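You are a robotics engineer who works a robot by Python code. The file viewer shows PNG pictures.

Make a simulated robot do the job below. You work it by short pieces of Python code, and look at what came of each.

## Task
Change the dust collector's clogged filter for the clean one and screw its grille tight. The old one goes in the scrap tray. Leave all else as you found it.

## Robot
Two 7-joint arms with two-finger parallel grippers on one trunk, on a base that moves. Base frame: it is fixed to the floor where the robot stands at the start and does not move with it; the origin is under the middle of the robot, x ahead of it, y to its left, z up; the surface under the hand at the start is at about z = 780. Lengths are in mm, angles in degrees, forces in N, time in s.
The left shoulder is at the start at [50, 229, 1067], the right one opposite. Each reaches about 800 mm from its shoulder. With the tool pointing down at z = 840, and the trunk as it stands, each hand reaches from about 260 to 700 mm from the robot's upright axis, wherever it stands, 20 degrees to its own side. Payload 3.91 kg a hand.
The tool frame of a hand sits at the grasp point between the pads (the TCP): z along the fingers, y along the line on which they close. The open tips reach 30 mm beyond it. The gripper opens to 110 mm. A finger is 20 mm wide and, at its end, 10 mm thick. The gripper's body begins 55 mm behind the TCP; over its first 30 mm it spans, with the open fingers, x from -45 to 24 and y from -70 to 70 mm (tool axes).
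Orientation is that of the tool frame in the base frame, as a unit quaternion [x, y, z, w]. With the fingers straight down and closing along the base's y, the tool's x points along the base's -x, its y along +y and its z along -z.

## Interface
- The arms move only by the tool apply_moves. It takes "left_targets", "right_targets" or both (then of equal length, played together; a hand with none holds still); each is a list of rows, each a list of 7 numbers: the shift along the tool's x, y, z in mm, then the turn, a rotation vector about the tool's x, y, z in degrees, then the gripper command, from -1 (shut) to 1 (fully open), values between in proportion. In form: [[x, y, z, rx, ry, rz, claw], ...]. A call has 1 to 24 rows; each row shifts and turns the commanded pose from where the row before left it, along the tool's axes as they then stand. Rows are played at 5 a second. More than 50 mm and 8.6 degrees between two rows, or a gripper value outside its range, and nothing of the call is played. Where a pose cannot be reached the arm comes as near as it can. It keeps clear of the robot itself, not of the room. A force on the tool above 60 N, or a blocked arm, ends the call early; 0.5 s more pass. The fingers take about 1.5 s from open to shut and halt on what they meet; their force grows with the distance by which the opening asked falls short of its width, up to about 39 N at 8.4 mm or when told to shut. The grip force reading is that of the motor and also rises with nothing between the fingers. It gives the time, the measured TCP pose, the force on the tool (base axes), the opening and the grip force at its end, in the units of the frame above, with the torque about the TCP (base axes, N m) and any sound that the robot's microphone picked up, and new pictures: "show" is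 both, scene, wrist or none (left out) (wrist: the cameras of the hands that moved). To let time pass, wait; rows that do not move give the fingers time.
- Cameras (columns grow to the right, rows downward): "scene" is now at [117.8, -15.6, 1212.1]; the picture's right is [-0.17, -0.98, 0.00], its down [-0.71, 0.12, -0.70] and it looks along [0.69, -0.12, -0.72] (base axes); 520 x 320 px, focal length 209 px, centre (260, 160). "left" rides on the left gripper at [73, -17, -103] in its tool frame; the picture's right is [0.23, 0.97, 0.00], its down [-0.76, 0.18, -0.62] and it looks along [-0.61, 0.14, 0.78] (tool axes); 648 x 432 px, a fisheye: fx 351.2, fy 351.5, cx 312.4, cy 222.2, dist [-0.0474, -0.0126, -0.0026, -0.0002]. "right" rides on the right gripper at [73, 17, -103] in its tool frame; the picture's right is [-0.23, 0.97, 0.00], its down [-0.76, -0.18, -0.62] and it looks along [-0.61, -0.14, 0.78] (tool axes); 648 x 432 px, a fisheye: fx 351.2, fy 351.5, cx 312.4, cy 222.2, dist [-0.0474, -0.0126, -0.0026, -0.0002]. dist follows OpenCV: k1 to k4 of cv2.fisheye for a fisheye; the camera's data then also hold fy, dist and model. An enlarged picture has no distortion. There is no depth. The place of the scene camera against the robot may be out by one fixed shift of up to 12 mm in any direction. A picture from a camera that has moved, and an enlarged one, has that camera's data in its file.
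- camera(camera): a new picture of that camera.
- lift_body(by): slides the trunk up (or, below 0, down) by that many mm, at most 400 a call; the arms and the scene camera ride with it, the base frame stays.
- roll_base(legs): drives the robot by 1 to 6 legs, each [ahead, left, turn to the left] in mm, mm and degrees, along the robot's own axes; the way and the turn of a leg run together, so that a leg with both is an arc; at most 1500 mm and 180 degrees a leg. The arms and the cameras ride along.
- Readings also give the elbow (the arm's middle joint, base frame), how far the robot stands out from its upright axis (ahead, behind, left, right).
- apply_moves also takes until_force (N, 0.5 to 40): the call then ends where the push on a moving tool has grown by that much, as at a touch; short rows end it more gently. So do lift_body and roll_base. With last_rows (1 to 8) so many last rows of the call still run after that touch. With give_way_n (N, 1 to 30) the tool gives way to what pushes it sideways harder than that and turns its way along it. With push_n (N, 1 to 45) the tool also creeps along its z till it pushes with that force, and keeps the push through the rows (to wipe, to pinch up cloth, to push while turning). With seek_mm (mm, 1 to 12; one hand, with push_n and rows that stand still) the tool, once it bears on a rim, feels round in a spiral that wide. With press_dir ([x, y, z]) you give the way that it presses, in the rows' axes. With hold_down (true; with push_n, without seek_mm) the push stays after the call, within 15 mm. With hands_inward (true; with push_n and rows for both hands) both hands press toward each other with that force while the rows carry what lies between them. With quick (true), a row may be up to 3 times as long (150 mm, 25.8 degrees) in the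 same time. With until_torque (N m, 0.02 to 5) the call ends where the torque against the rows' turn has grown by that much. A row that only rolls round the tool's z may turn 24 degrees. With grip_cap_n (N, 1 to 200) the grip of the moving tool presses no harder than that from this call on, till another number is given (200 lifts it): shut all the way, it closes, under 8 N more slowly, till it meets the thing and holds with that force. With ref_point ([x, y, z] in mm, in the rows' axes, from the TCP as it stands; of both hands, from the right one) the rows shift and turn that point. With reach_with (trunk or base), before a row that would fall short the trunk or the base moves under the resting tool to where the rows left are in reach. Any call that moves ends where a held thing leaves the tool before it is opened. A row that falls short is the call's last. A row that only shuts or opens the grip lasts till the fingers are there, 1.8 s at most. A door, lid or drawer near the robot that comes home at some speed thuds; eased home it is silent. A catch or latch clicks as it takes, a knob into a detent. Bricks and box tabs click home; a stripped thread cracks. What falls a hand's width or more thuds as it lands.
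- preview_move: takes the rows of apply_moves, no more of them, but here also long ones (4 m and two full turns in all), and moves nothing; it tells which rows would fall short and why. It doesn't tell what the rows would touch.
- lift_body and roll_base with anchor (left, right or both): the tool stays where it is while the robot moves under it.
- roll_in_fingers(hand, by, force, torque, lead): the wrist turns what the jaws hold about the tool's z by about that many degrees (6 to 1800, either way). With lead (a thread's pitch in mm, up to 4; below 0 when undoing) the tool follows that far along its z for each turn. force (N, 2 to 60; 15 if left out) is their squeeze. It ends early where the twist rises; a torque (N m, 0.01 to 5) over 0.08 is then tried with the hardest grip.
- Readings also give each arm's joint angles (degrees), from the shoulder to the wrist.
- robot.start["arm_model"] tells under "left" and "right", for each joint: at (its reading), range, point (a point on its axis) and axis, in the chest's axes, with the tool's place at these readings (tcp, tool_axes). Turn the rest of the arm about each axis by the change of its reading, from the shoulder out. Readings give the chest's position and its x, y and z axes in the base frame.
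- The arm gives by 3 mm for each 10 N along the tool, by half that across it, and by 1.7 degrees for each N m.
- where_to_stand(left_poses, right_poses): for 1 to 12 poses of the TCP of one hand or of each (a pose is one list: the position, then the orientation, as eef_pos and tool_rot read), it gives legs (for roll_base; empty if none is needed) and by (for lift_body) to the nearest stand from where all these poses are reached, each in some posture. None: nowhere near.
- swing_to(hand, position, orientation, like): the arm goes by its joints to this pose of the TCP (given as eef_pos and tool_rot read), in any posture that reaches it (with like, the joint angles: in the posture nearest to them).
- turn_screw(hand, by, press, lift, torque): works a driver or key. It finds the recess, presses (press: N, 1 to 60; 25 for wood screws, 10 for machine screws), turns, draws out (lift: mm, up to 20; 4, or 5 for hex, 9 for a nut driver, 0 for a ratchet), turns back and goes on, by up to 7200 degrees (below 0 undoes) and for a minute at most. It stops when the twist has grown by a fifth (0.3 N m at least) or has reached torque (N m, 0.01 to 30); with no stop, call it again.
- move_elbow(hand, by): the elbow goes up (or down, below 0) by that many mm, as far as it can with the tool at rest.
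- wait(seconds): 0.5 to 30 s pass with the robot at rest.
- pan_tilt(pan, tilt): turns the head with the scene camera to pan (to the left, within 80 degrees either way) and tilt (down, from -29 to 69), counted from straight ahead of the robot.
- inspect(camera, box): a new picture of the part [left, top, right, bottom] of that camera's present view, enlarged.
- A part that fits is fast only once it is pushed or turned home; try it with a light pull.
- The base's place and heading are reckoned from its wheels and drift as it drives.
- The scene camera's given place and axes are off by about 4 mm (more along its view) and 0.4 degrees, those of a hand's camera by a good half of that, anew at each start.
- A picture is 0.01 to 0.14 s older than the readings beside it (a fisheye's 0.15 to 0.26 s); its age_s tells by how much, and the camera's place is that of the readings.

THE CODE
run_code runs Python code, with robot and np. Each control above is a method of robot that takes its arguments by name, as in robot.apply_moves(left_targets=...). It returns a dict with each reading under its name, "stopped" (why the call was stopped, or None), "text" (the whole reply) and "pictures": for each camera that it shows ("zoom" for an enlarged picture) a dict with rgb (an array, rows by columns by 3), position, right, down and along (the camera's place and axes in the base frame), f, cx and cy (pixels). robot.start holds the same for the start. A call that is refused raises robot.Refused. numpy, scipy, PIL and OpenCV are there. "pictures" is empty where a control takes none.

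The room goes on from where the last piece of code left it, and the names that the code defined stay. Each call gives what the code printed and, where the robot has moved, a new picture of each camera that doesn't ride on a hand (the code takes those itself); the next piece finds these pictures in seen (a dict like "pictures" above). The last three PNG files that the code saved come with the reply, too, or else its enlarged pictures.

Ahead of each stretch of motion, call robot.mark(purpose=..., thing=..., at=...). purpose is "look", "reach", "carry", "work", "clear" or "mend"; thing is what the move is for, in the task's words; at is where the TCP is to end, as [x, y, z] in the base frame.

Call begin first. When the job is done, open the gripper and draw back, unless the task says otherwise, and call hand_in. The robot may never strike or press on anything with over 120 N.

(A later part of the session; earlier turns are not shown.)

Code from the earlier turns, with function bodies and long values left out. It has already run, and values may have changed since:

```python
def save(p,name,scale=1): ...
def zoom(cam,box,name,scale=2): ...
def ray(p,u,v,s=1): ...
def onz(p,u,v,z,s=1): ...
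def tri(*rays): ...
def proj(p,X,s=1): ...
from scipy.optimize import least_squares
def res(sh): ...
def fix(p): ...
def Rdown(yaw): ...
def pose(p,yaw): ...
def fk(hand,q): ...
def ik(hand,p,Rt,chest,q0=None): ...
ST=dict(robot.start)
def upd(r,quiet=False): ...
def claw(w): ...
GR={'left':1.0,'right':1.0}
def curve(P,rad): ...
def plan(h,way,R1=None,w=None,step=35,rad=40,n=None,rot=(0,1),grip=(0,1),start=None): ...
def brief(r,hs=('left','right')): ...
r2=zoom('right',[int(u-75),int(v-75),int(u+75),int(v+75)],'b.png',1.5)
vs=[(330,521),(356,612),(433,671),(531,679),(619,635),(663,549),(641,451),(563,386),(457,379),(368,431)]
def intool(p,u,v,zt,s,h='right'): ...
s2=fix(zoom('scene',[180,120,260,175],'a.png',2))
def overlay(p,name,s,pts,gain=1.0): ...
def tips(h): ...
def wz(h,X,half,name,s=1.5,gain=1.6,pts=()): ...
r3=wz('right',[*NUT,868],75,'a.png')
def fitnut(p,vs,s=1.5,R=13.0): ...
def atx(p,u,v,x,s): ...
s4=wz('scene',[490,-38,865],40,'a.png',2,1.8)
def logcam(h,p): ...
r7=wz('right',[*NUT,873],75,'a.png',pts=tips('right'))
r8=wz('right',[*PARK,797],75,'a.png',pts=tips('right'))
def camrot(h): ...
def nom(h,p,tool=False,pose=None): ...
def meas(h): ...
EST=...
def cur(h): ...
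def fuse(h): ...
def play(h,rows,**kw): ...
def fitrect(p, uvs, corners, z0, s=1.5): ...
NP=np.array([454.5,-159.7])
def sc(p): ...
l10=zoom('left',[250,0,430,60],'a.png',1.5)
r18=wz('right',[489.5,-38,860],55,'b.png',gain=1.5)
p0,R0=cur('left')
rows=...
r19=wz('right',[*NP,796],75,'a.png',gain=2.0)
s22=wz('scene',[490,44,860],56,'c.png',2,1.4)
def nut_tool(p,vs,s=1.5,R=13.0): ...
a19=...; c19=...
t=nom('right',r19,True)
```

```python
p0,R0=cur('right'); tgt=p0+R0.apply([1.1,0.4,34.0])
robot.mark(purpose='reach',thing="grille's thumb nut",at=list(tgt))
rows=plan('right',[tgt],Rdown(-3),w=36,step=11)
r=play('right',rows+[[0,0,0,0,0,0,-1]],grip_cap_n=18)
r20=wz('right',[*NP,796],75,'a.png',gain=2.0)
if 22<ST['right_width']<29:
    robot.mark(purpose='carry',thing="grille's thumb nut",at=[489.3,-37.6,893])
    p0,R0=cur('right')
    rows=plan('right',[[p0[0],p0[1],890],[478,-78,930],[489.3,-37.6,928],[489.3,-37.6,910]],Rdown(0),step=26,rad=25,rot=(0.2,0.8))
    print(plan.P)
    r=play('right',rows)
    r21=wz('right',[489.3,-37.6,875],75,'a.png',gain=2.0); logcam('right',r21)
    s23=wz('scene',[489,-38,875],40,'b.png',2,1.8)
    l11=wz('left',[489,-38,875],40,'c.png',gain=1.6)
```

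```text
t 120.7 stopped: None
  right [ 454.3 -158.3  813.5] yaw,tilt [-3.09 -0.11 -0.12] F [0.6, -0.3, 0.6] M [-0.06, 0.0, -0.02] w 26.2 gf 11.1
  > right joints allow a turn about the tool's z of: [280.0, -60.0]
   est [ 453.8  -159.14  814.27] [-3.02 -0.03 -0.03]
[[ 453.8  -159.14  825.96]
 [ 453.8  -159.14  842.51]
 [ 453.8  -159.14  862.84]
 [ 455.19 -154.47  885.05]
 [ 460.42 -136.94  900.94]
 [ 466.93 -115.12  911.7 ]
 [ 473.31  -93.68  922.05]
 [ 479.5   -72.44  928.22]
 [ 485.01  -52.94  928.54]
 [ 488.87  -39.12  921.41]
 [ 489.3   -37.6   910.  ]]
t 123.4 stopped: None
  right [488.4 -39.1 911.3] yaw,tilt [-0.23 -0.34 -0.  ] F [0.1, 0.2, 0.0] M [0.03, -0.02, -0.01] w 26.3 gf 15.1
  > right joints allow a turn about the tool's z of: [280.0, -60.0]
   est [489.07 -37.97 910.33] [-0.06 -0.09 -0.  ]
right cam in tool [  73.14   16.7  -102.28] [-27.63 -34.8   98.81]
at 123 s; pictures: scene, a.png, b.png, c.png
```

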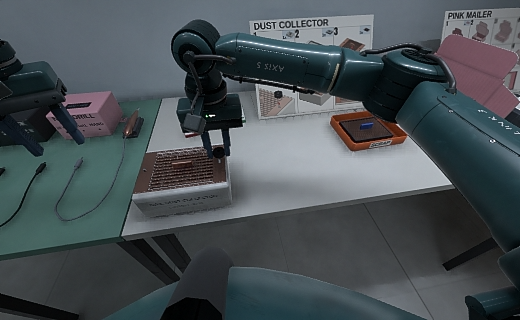

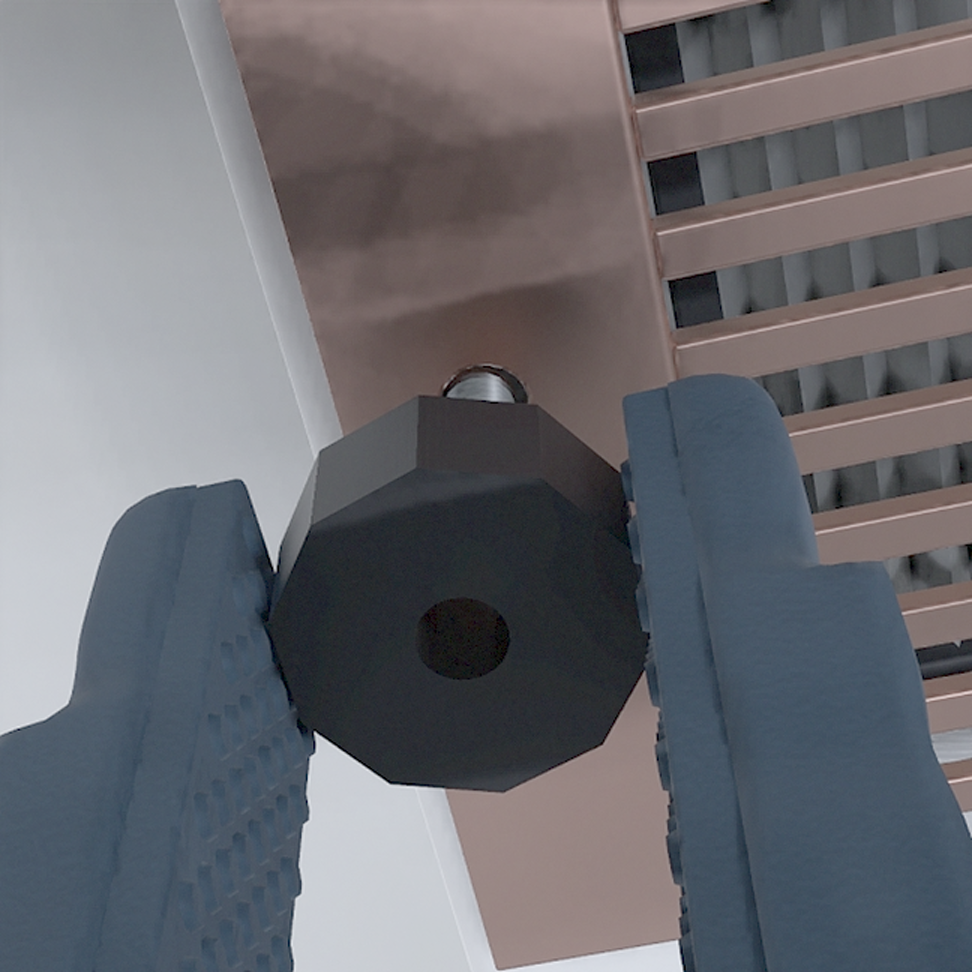

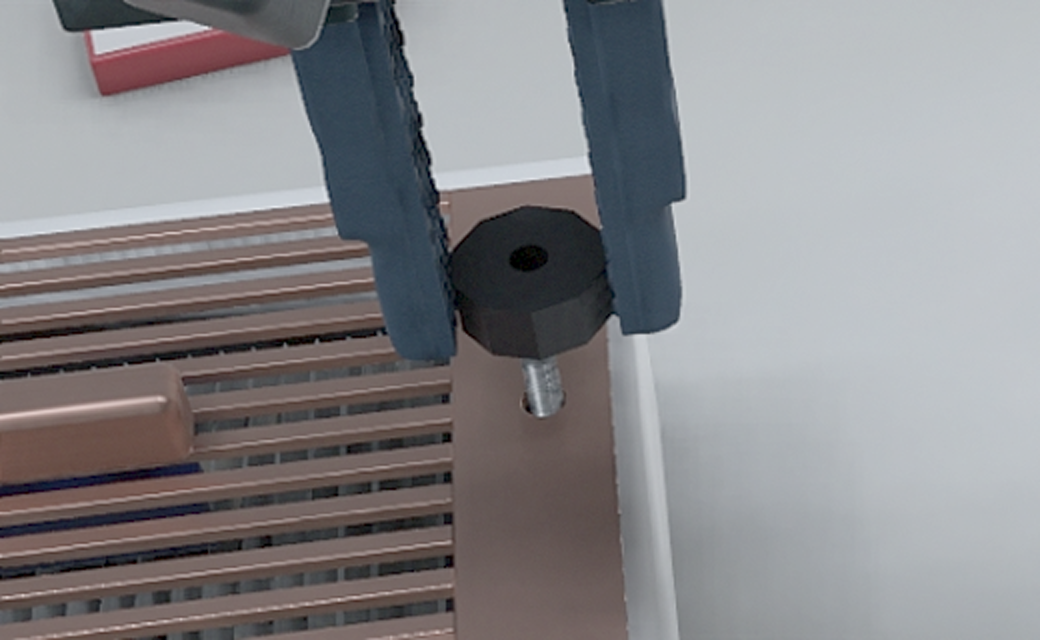

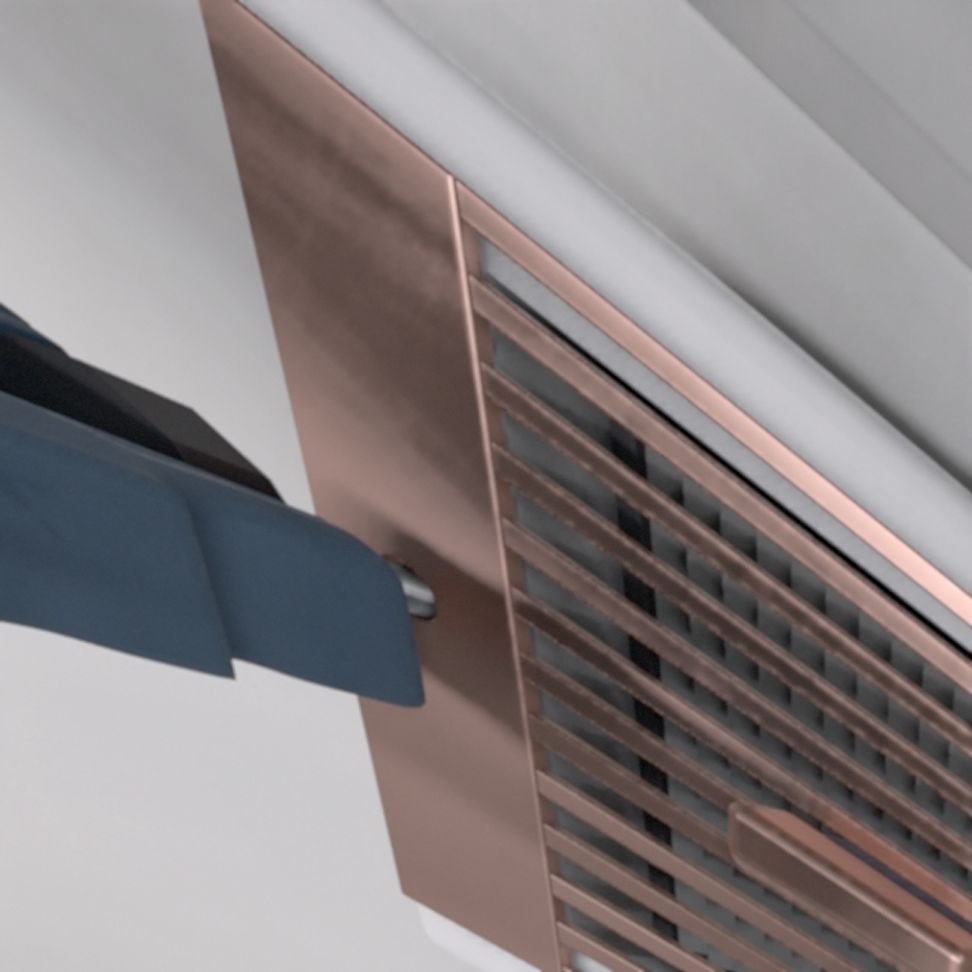

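```python
c21,a21=nut_tool(r21,[(269,625),(300,724),(390,784),(502,793),(602,745),(650,652),(628,548),(540,478),(417,470),(312,525)]); print(c21,a21)
t=nom('right',r21,True); t2=nom('right',r2,True)
for z in (54,56,58):
    a=onz(t,495,969,z,1.5); b=onz(t,635,110,z,1.5); c=onz(t,676,347,z,1.5); e=onz(t,218,0,z,1.5); f=onz(t,612,0,z,1.5)
    print(z,'hole',onz(t,486,403,z,1.5),'stud',onz(t,482,401,z,1.5),'far corner',a,'pitch',np.linalg.norm(b-c)/2,'plate w',f[1]-e[1],'bar->corner',(b-a)[0])
for z in (60,61,62):
    print('r2',z,onz(t2,228,0,z,1.5),onz(t2,603,0,z,1.5),onz(t2,615,38,z,1.5),onz(t2,777,951,z,1.5),onz(t2,638,165,z,1.5))
n=nom('right',r21)
print('nut',tri(ray(n,463,639,1.5),ray(sc(s23),529,258,2)),'stud',tri(ray(n,482,401,1.5),ray(sc(s23),545,404,2),ray(nom('left',l11),413,591,1.5)),tri(ray(n,482,401,1.5),ray(sc(s23),545,404,2)))
r22=wz('right',[489.3,-37.6,854],25,'a.png',gain=2.0)
```

```text
[-0.15 -0.27 18.69] 0.16249446811043766
54 hole [-0.08  1.61 54.  ] stud [ 0.16  1.33 54.  ] far corner [-58.65 -11.02  54.  ] pitch 9.453186291688407 plate w 27.370306801293236 bar->corner 78.68517848637352
56 hole [-1.01  1.4  56.  ] stud [-0.76  1.12 56.  ] far corner [-60.31 -11.38  56.  ] pitch 9.573609046996534 plate w 27.71897312997213 bar->corner 79.68753744798337
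58 hole [-1.93  1.19 58.  ] stud [-1.68  0.91 58.  ] far corner [-61.98 -11.75  58.  ] pitch 9.694031802304664 plate w 28.067639458651026 bar->corner 80.68989640959325
r2 60 [ 39.01 -10.23  60.  ] [32.74 16.52 60.  ] [29.97 16.87 60.  ] [-57.86  16.06  60.  ] [20.56 16.82 60.  ]
r2 61 [ 38.8 -10.4  61. ] [32.5  16.51 61.  ] [29.71 16.86 61.  ] [-58.66  16.05  61.  ] [20.25 16.81 61.  ]
r2 62 [ 38.6  -10.57  62.  ] [32.26 16.5  62.  ] [29.45 16.86 62.  ] [-59.46  16.04  62.  ] [19.93 16.81 62.  ]
nut (array([492.24, -39.32, 887.35]), array([0.65, 0.65])) stud (array([489.62, -37.3 , 854.42]), array([0.52, 0.82, 0.75])) (array([490.27, -37.4 , 854.13]), array([0.56, 0.56]))
at 123 s; pictures: a.png
```

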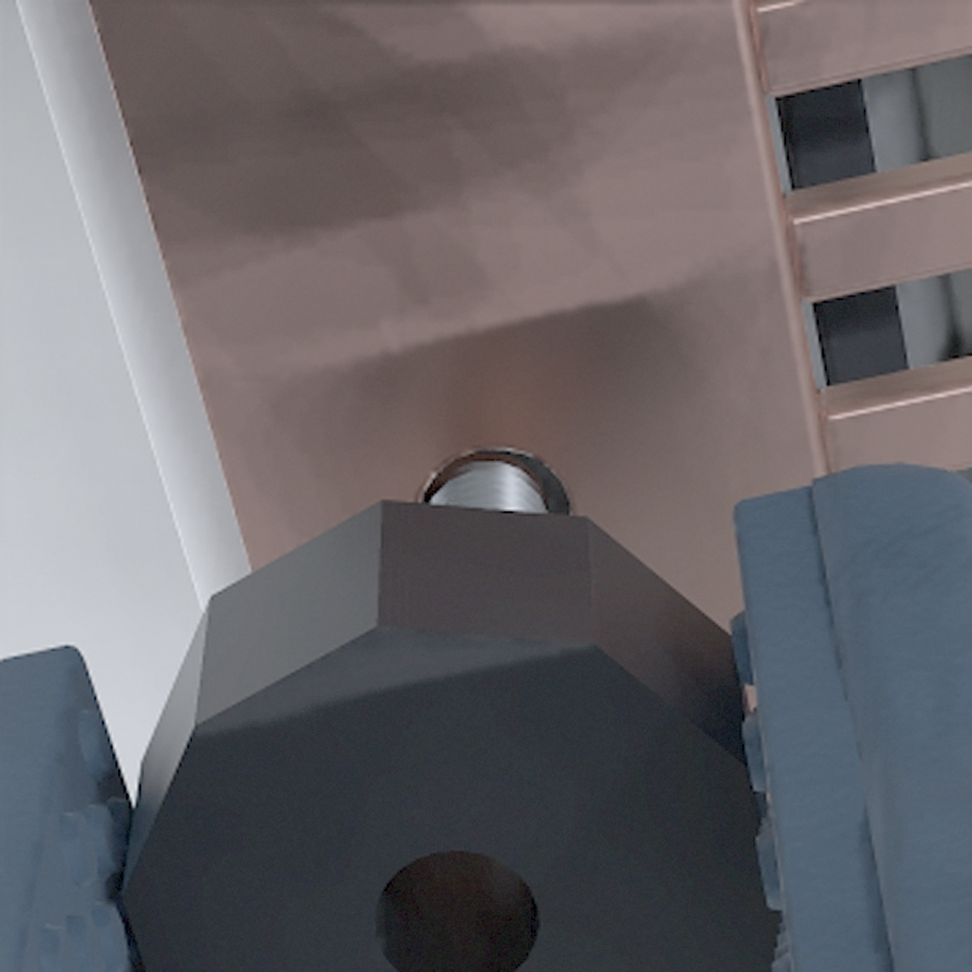

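```python
rows=[[0,1.35,2.5,0,0,0,-1]]+[[0,0,d,0,0,0,-1] for d in (2,2,2,2,2,1.5,1.5,1.5,1.5)]
r=play('right',rows,until_force=3.5)
r23=wz('right',[489.3,-37.6,870],75,'a.png',gain=2.0); logcam('right',r23)
s24=wz('scene',[489,-38,868],40,'b.png',2,1.8)
l12=wz('left',[489,-38,865],40,'c.png',gain=1.6)
```

```text
t 125.6 stopped: stopped in row 9 (right hand): the force on the tool changed by as much as was asked; the commanded pose now lies on the row's line, as far along as the tool got
  right [490.  -36.3 898.1] yaw,tilt [-0.23 -0.11  0.11] F [-3.0, 0.9, 0.7] M [-0.02, 0.03, 0.04] w 26.3 gf 14.5
  > right joints allow a turn about the tool's z of: [280.0, -60.0]
  > stopped in row 9 (right hand): the force on the tool changed by as much as was asked; the commanded pose now lies on the row's line, as far along as the tool got
   est [489.32 -36.54 898.04] [-0.1  -0.09  0.03]
right cam in tool [  71.88   17.27 -102.66] [-27.53 -34.61  98.8 ]
at 126 s; pictures: scene, a.png, b.png, c.png
```

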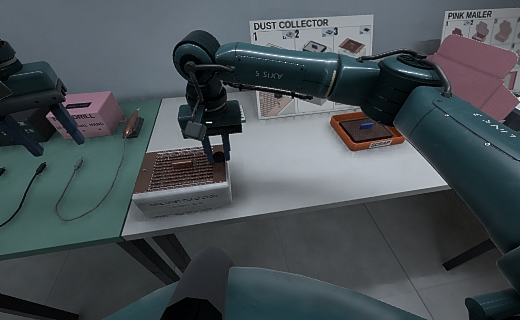

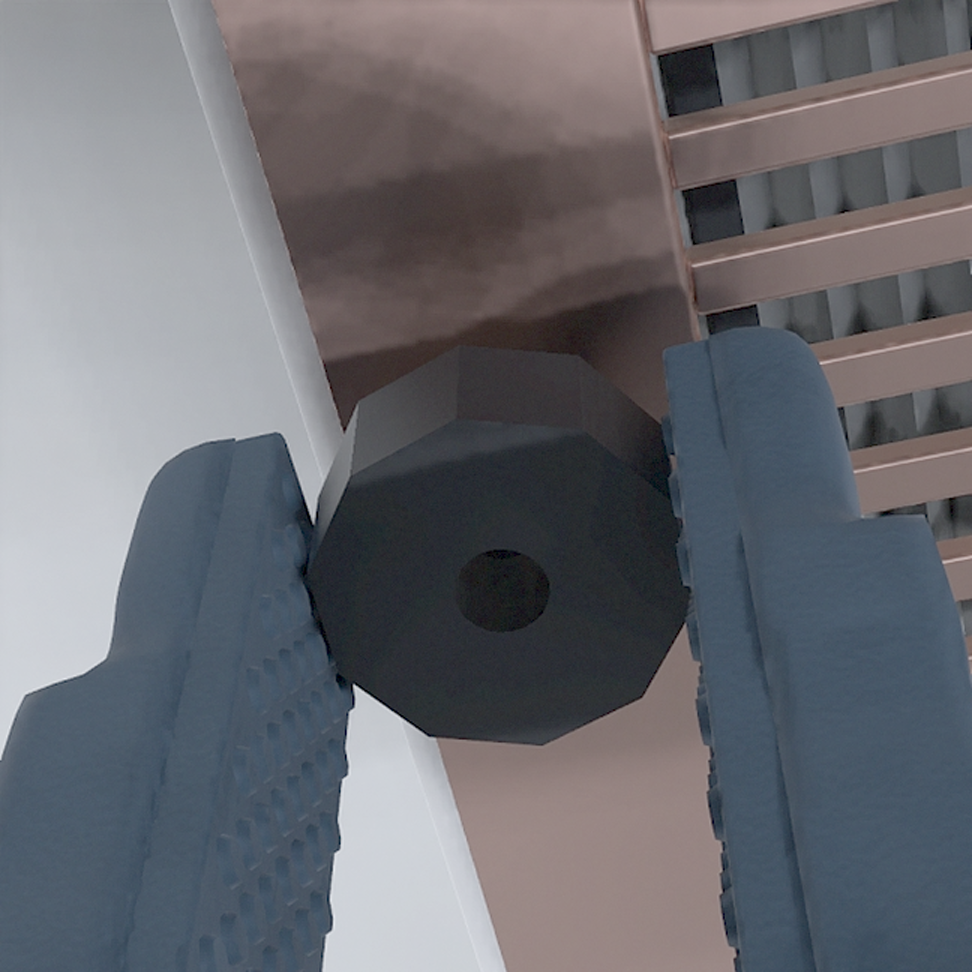

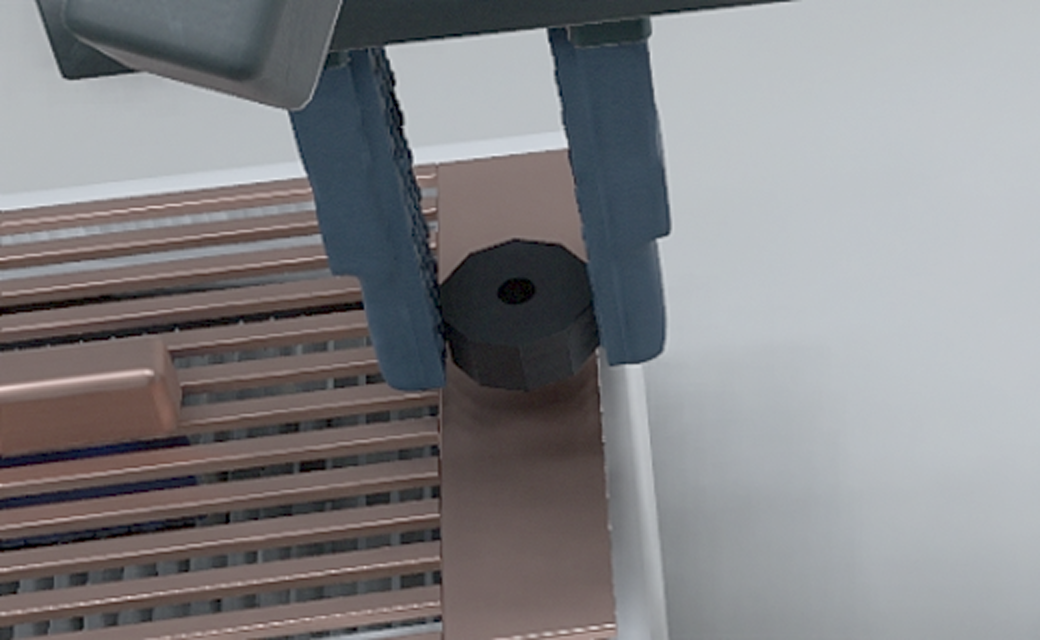

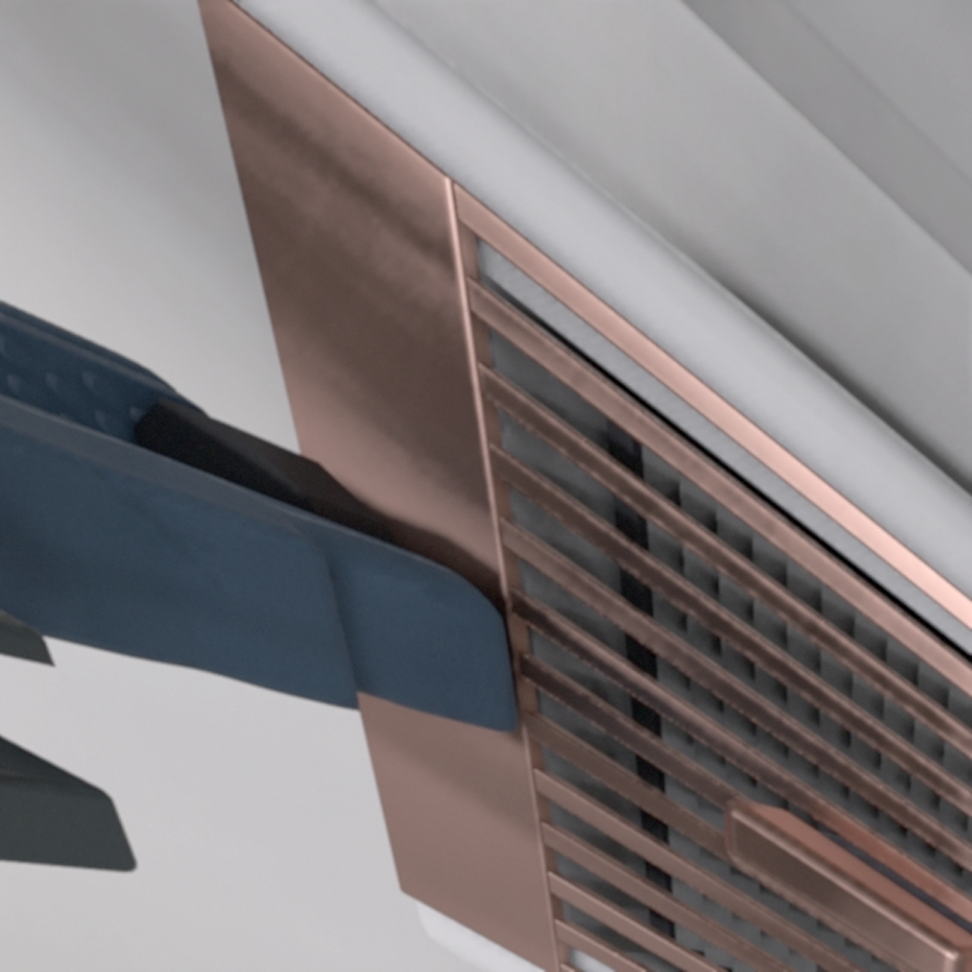

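```python
print('tight ref',atx(sc(s2),507,427,490,2),'one turn loose',atx(sc(s4),518,293,490,2),'now',atx(sc(s24),517,291,490,2))
robot.mark(purpose='work',thing="grille's thumb nut",at=[489.3,-37,891])
r=robot.roll_in_fingers(hand='right',by=480,force=15,lead=1.0); upd(r,True); brief(r,('right',))
EST['right']=[*meas('right'),1]
r24=wz('right',[489.3,-37.6,870],75,'a.png',gain=2.0)
s25=wz('scene',[489,-38,868],40,'b.png',2,1.8)
print(s24['cx'],s24['cy'],s25['cx'],s25['cy'])
```

```text
tight ref [490.   -37.98 871.89] one turn loose [490.   -38.02 872.77] now [490.   -38.35 876.29]
t 143.9 stopped: None
  right [488.9 -37.5 895.9] yaw,tilt [-120.41   -0.17   -0.3 ] F [0.3, -1.3, -0.7] M [0.0, 0.01, -0.02] w 41.1 gf 0.0
  > left_mean force: [-0.07, 0.09, -0.42]
  > right_mean force: [0.16, -0.31, -0.18]
  > fingers rolled: 480.0
  > strokes: 4
526.5 176.2 526.5 176.2
at 144 s; pictures: scene, a.png, b.png
```

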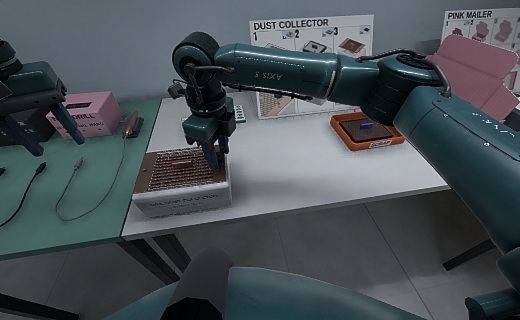

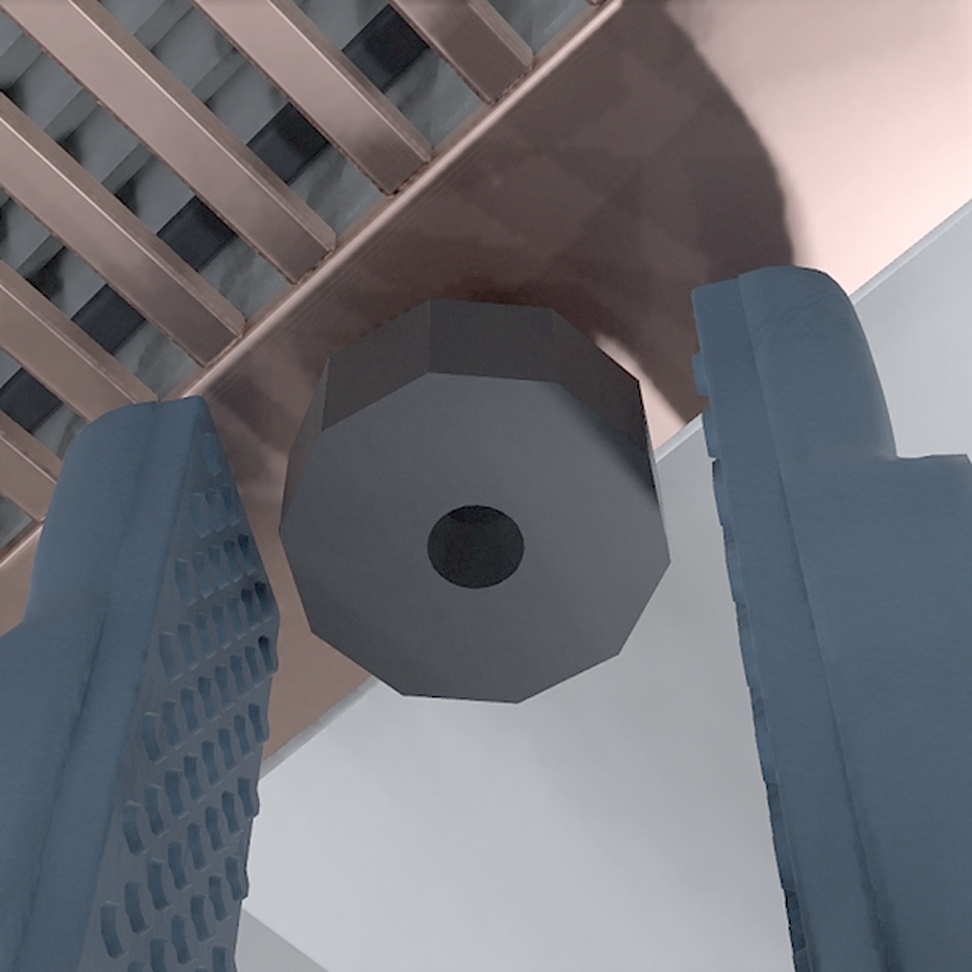

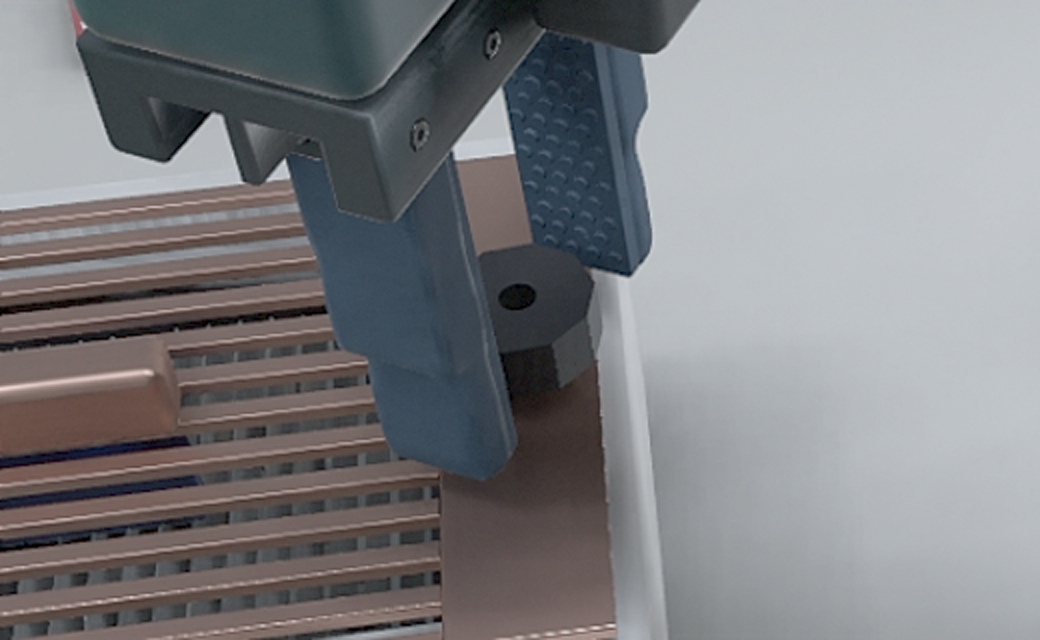

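```python
print('now',atx(sc(s25),517,297,490,2))
robot.mark(purpose='work',thing="grille's thumb nut",at=[489.3,-37,892])
r=robot.roll_in_fingers(hand='right',by=1440,force=15,lead=1.0,torque=0.5); upd(r,True); brief(r,('right',))
EST['right']=[*meas('right'),1]
r25=wz('right',[489.3,-37.6,870],75,'a.png',gain=2.0)
s26=wz('scene',[489,-38,868],40,'b.png',2,1.8)
s27=wz('scene',[490,44,860],56,'c.png',2,1.4)
print(s26['cx'],s26['cy'])
```

```text
now [490.   -38.15 874.88]
t 204.0 stopped: the twist at the wrist rose to the torque asked for
  right [489.3 -36.3 892. ] yaw,tilt [-27.88   0.    -0.  ] F [0.7, 0.0, -0.6] M [0.0, 0.01, 0.01] w 41.0 gf 0.0
  > left_mean force: [-0.1, -0.01, 0.09]
  > right_mean force: [-0.01, 0.17, 0.28]
  > fingers rolled: 1088.0
  > strokes: 11
  > stopped: the twist at the wrist rose to the torque asked for
526.5 176.2
at 204 s; pictures: scene, a.png, b.png, c.png
```

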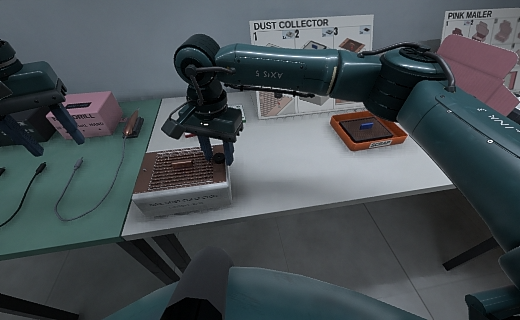

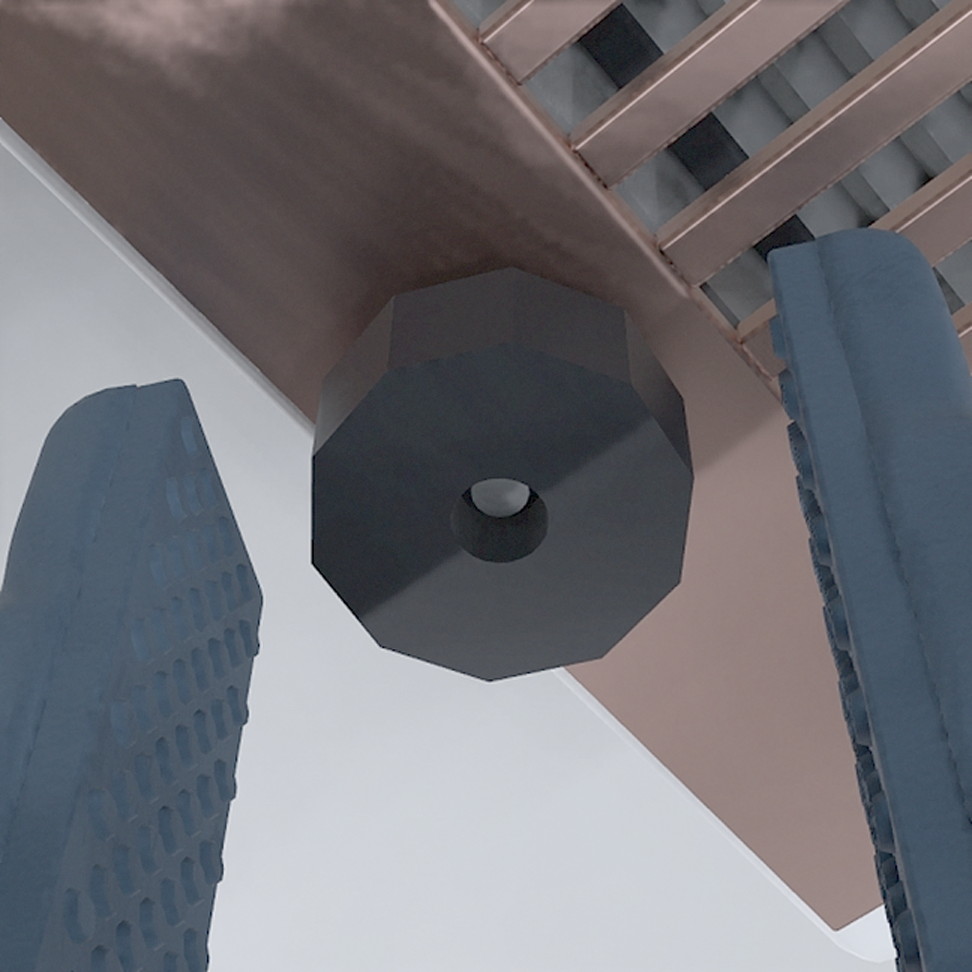

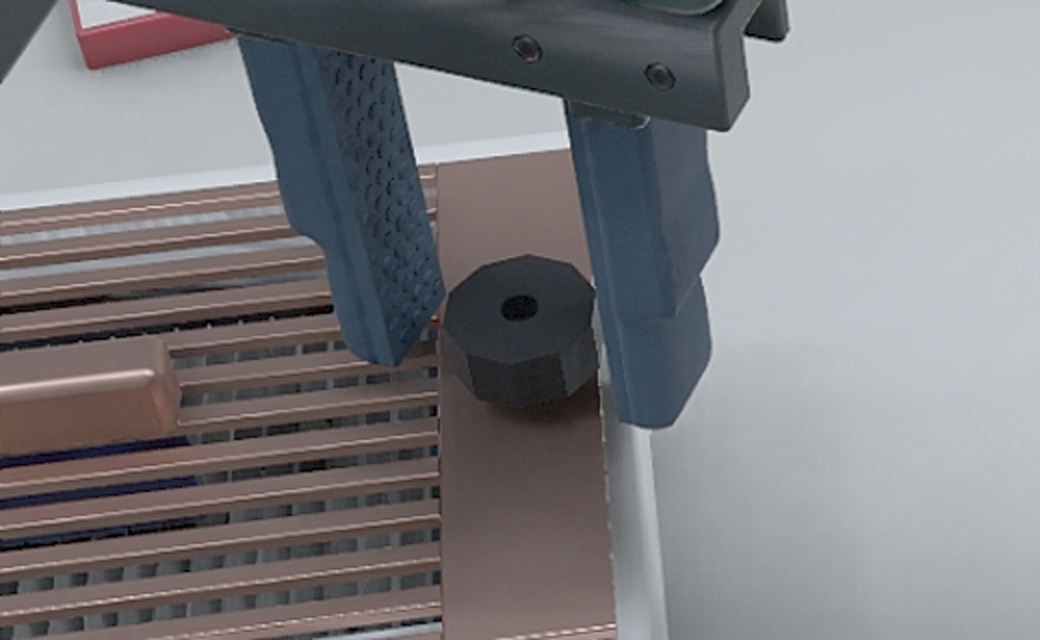

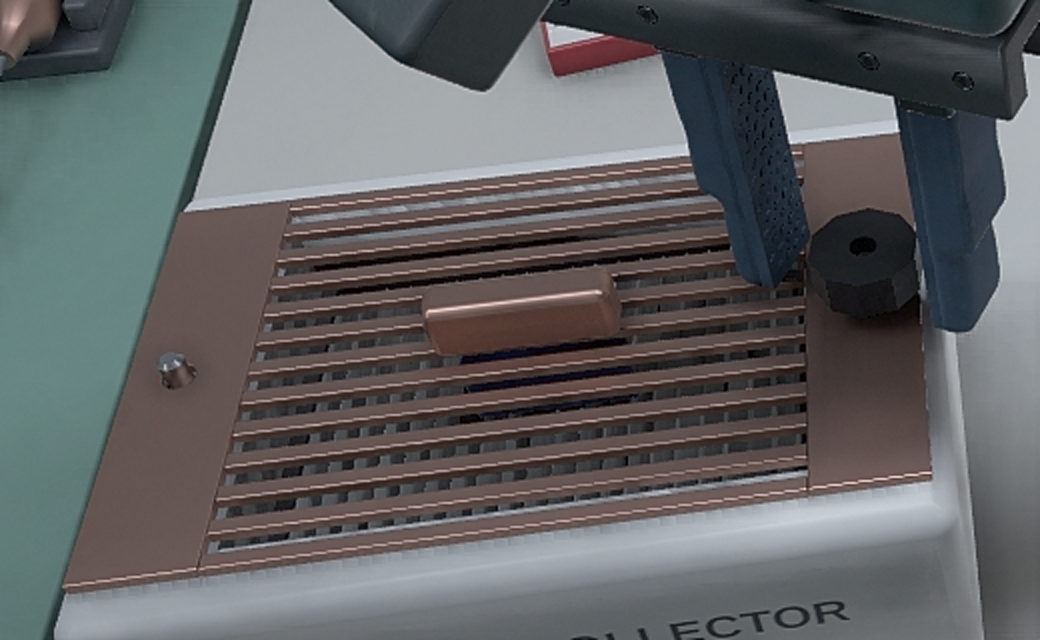

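```python
hn=atx(sc(s26),519,307.5,490,2); print('nut top now',hn,'at start',atx(sc(s2),507,427,490,2))
if abs(hn[2]-871.9)<0.8:
    p0,R0=cur('right')
    robot.mark(purpose='clear',thing="dust collector",at=[440,-150,985])
    GR['right']=claw(41)
    r=play('right',plan('right',[[p0[0],p0[1],950],[440,-150,985]],Rdown(-10),w=55,step=30,rad=30,rot=(0.3,1),grip=(0.3,1)),grip_cap_n=200)
    s28=wz('scene',[490,44,850],60,'a.png',2,1.4)
    s29=wz('scene',[613,-494,810],70,'b.png',2,1.3)
    l13=wz('left',[489,-38,865],40,'c.png',gain=1.8)
```

```text
nut top now [490.   -38.13 872.34] at start [490.   -37.98 871.89]
t 206.4 stopped: None
  right [ 440.6 -150.9  985.9] yaw,tilt [-9.64 -0.12  0.1 ] F [-0.8, 0.7, 0.0] M [0.01, 0.0, 0.01] w 55.9 gf 0.0
  > right joints allow a turn about the tool's z of: [270.0, -80.0]
   est [ 440.3  -150.45  985.45] [-9.82 -0.06  0.05]
at 206 s; pictures: scene, a.png, b.png, c.png
```

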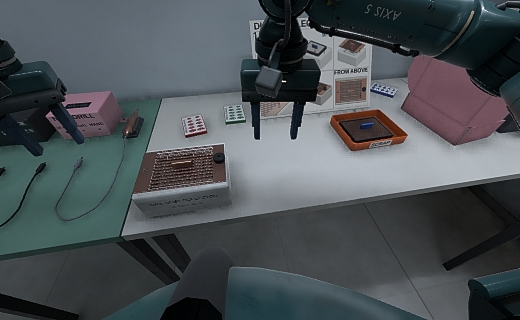

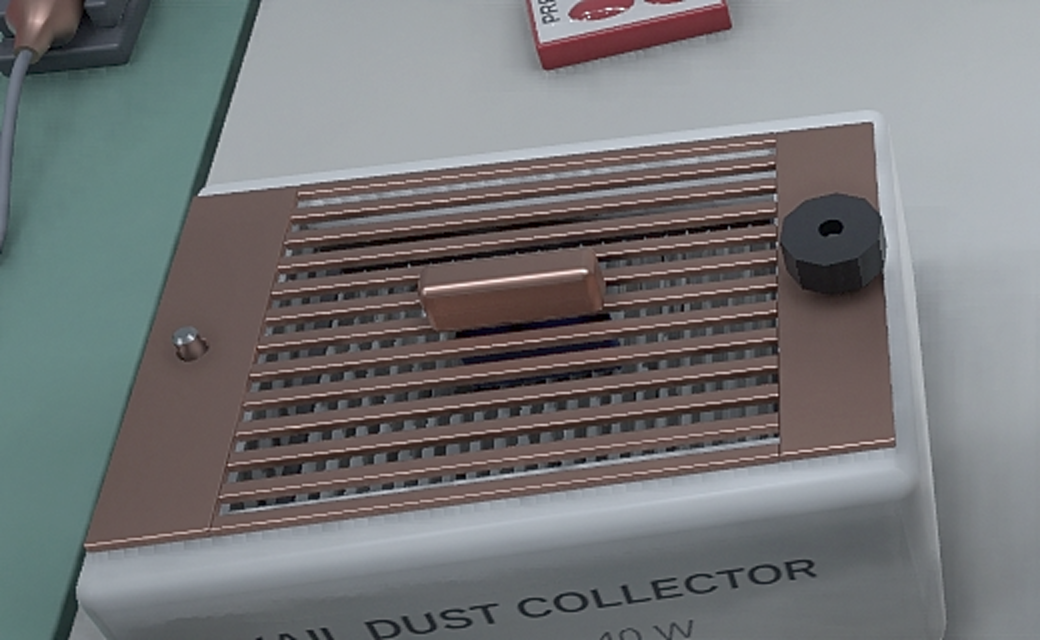

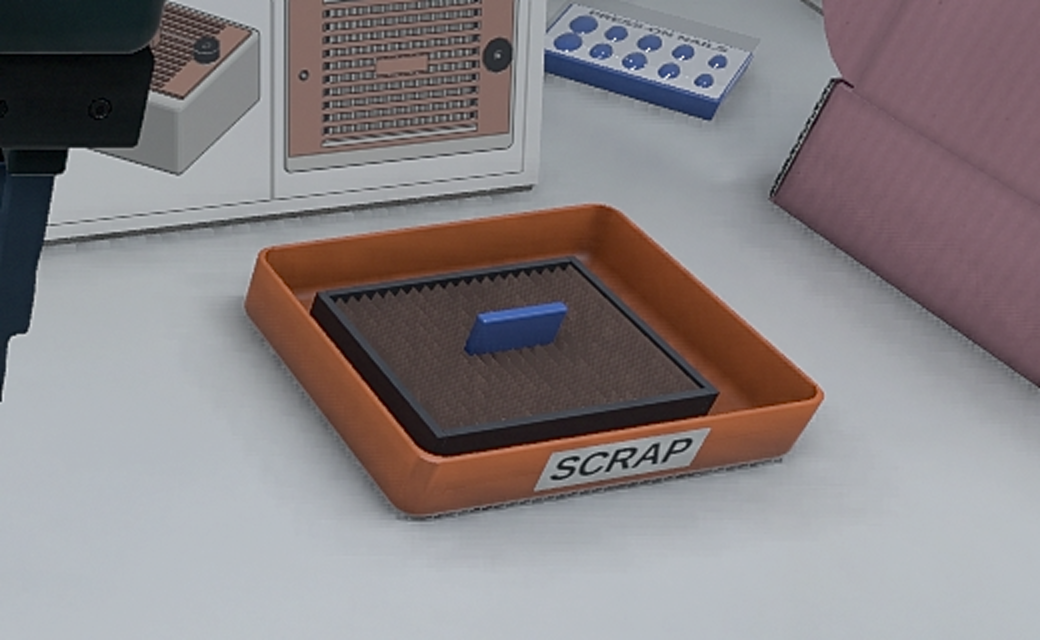

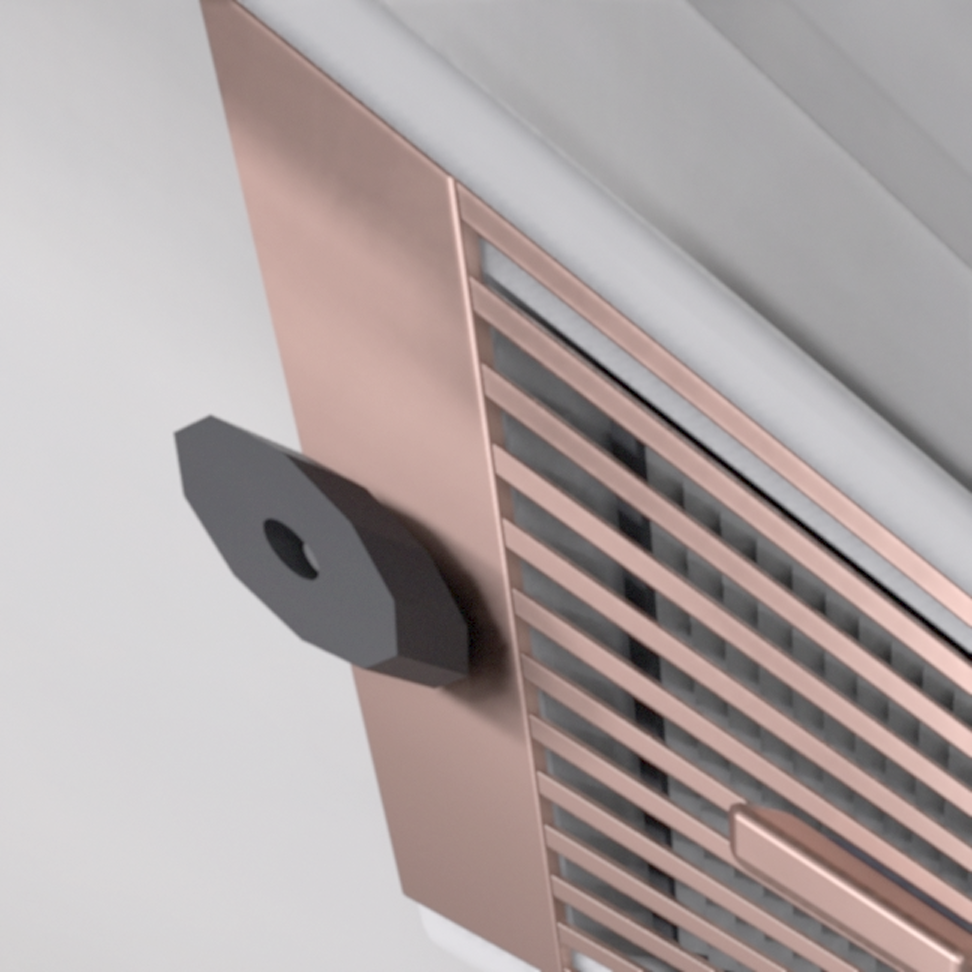

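Request:
hand_in()

```text
Handed in.
```

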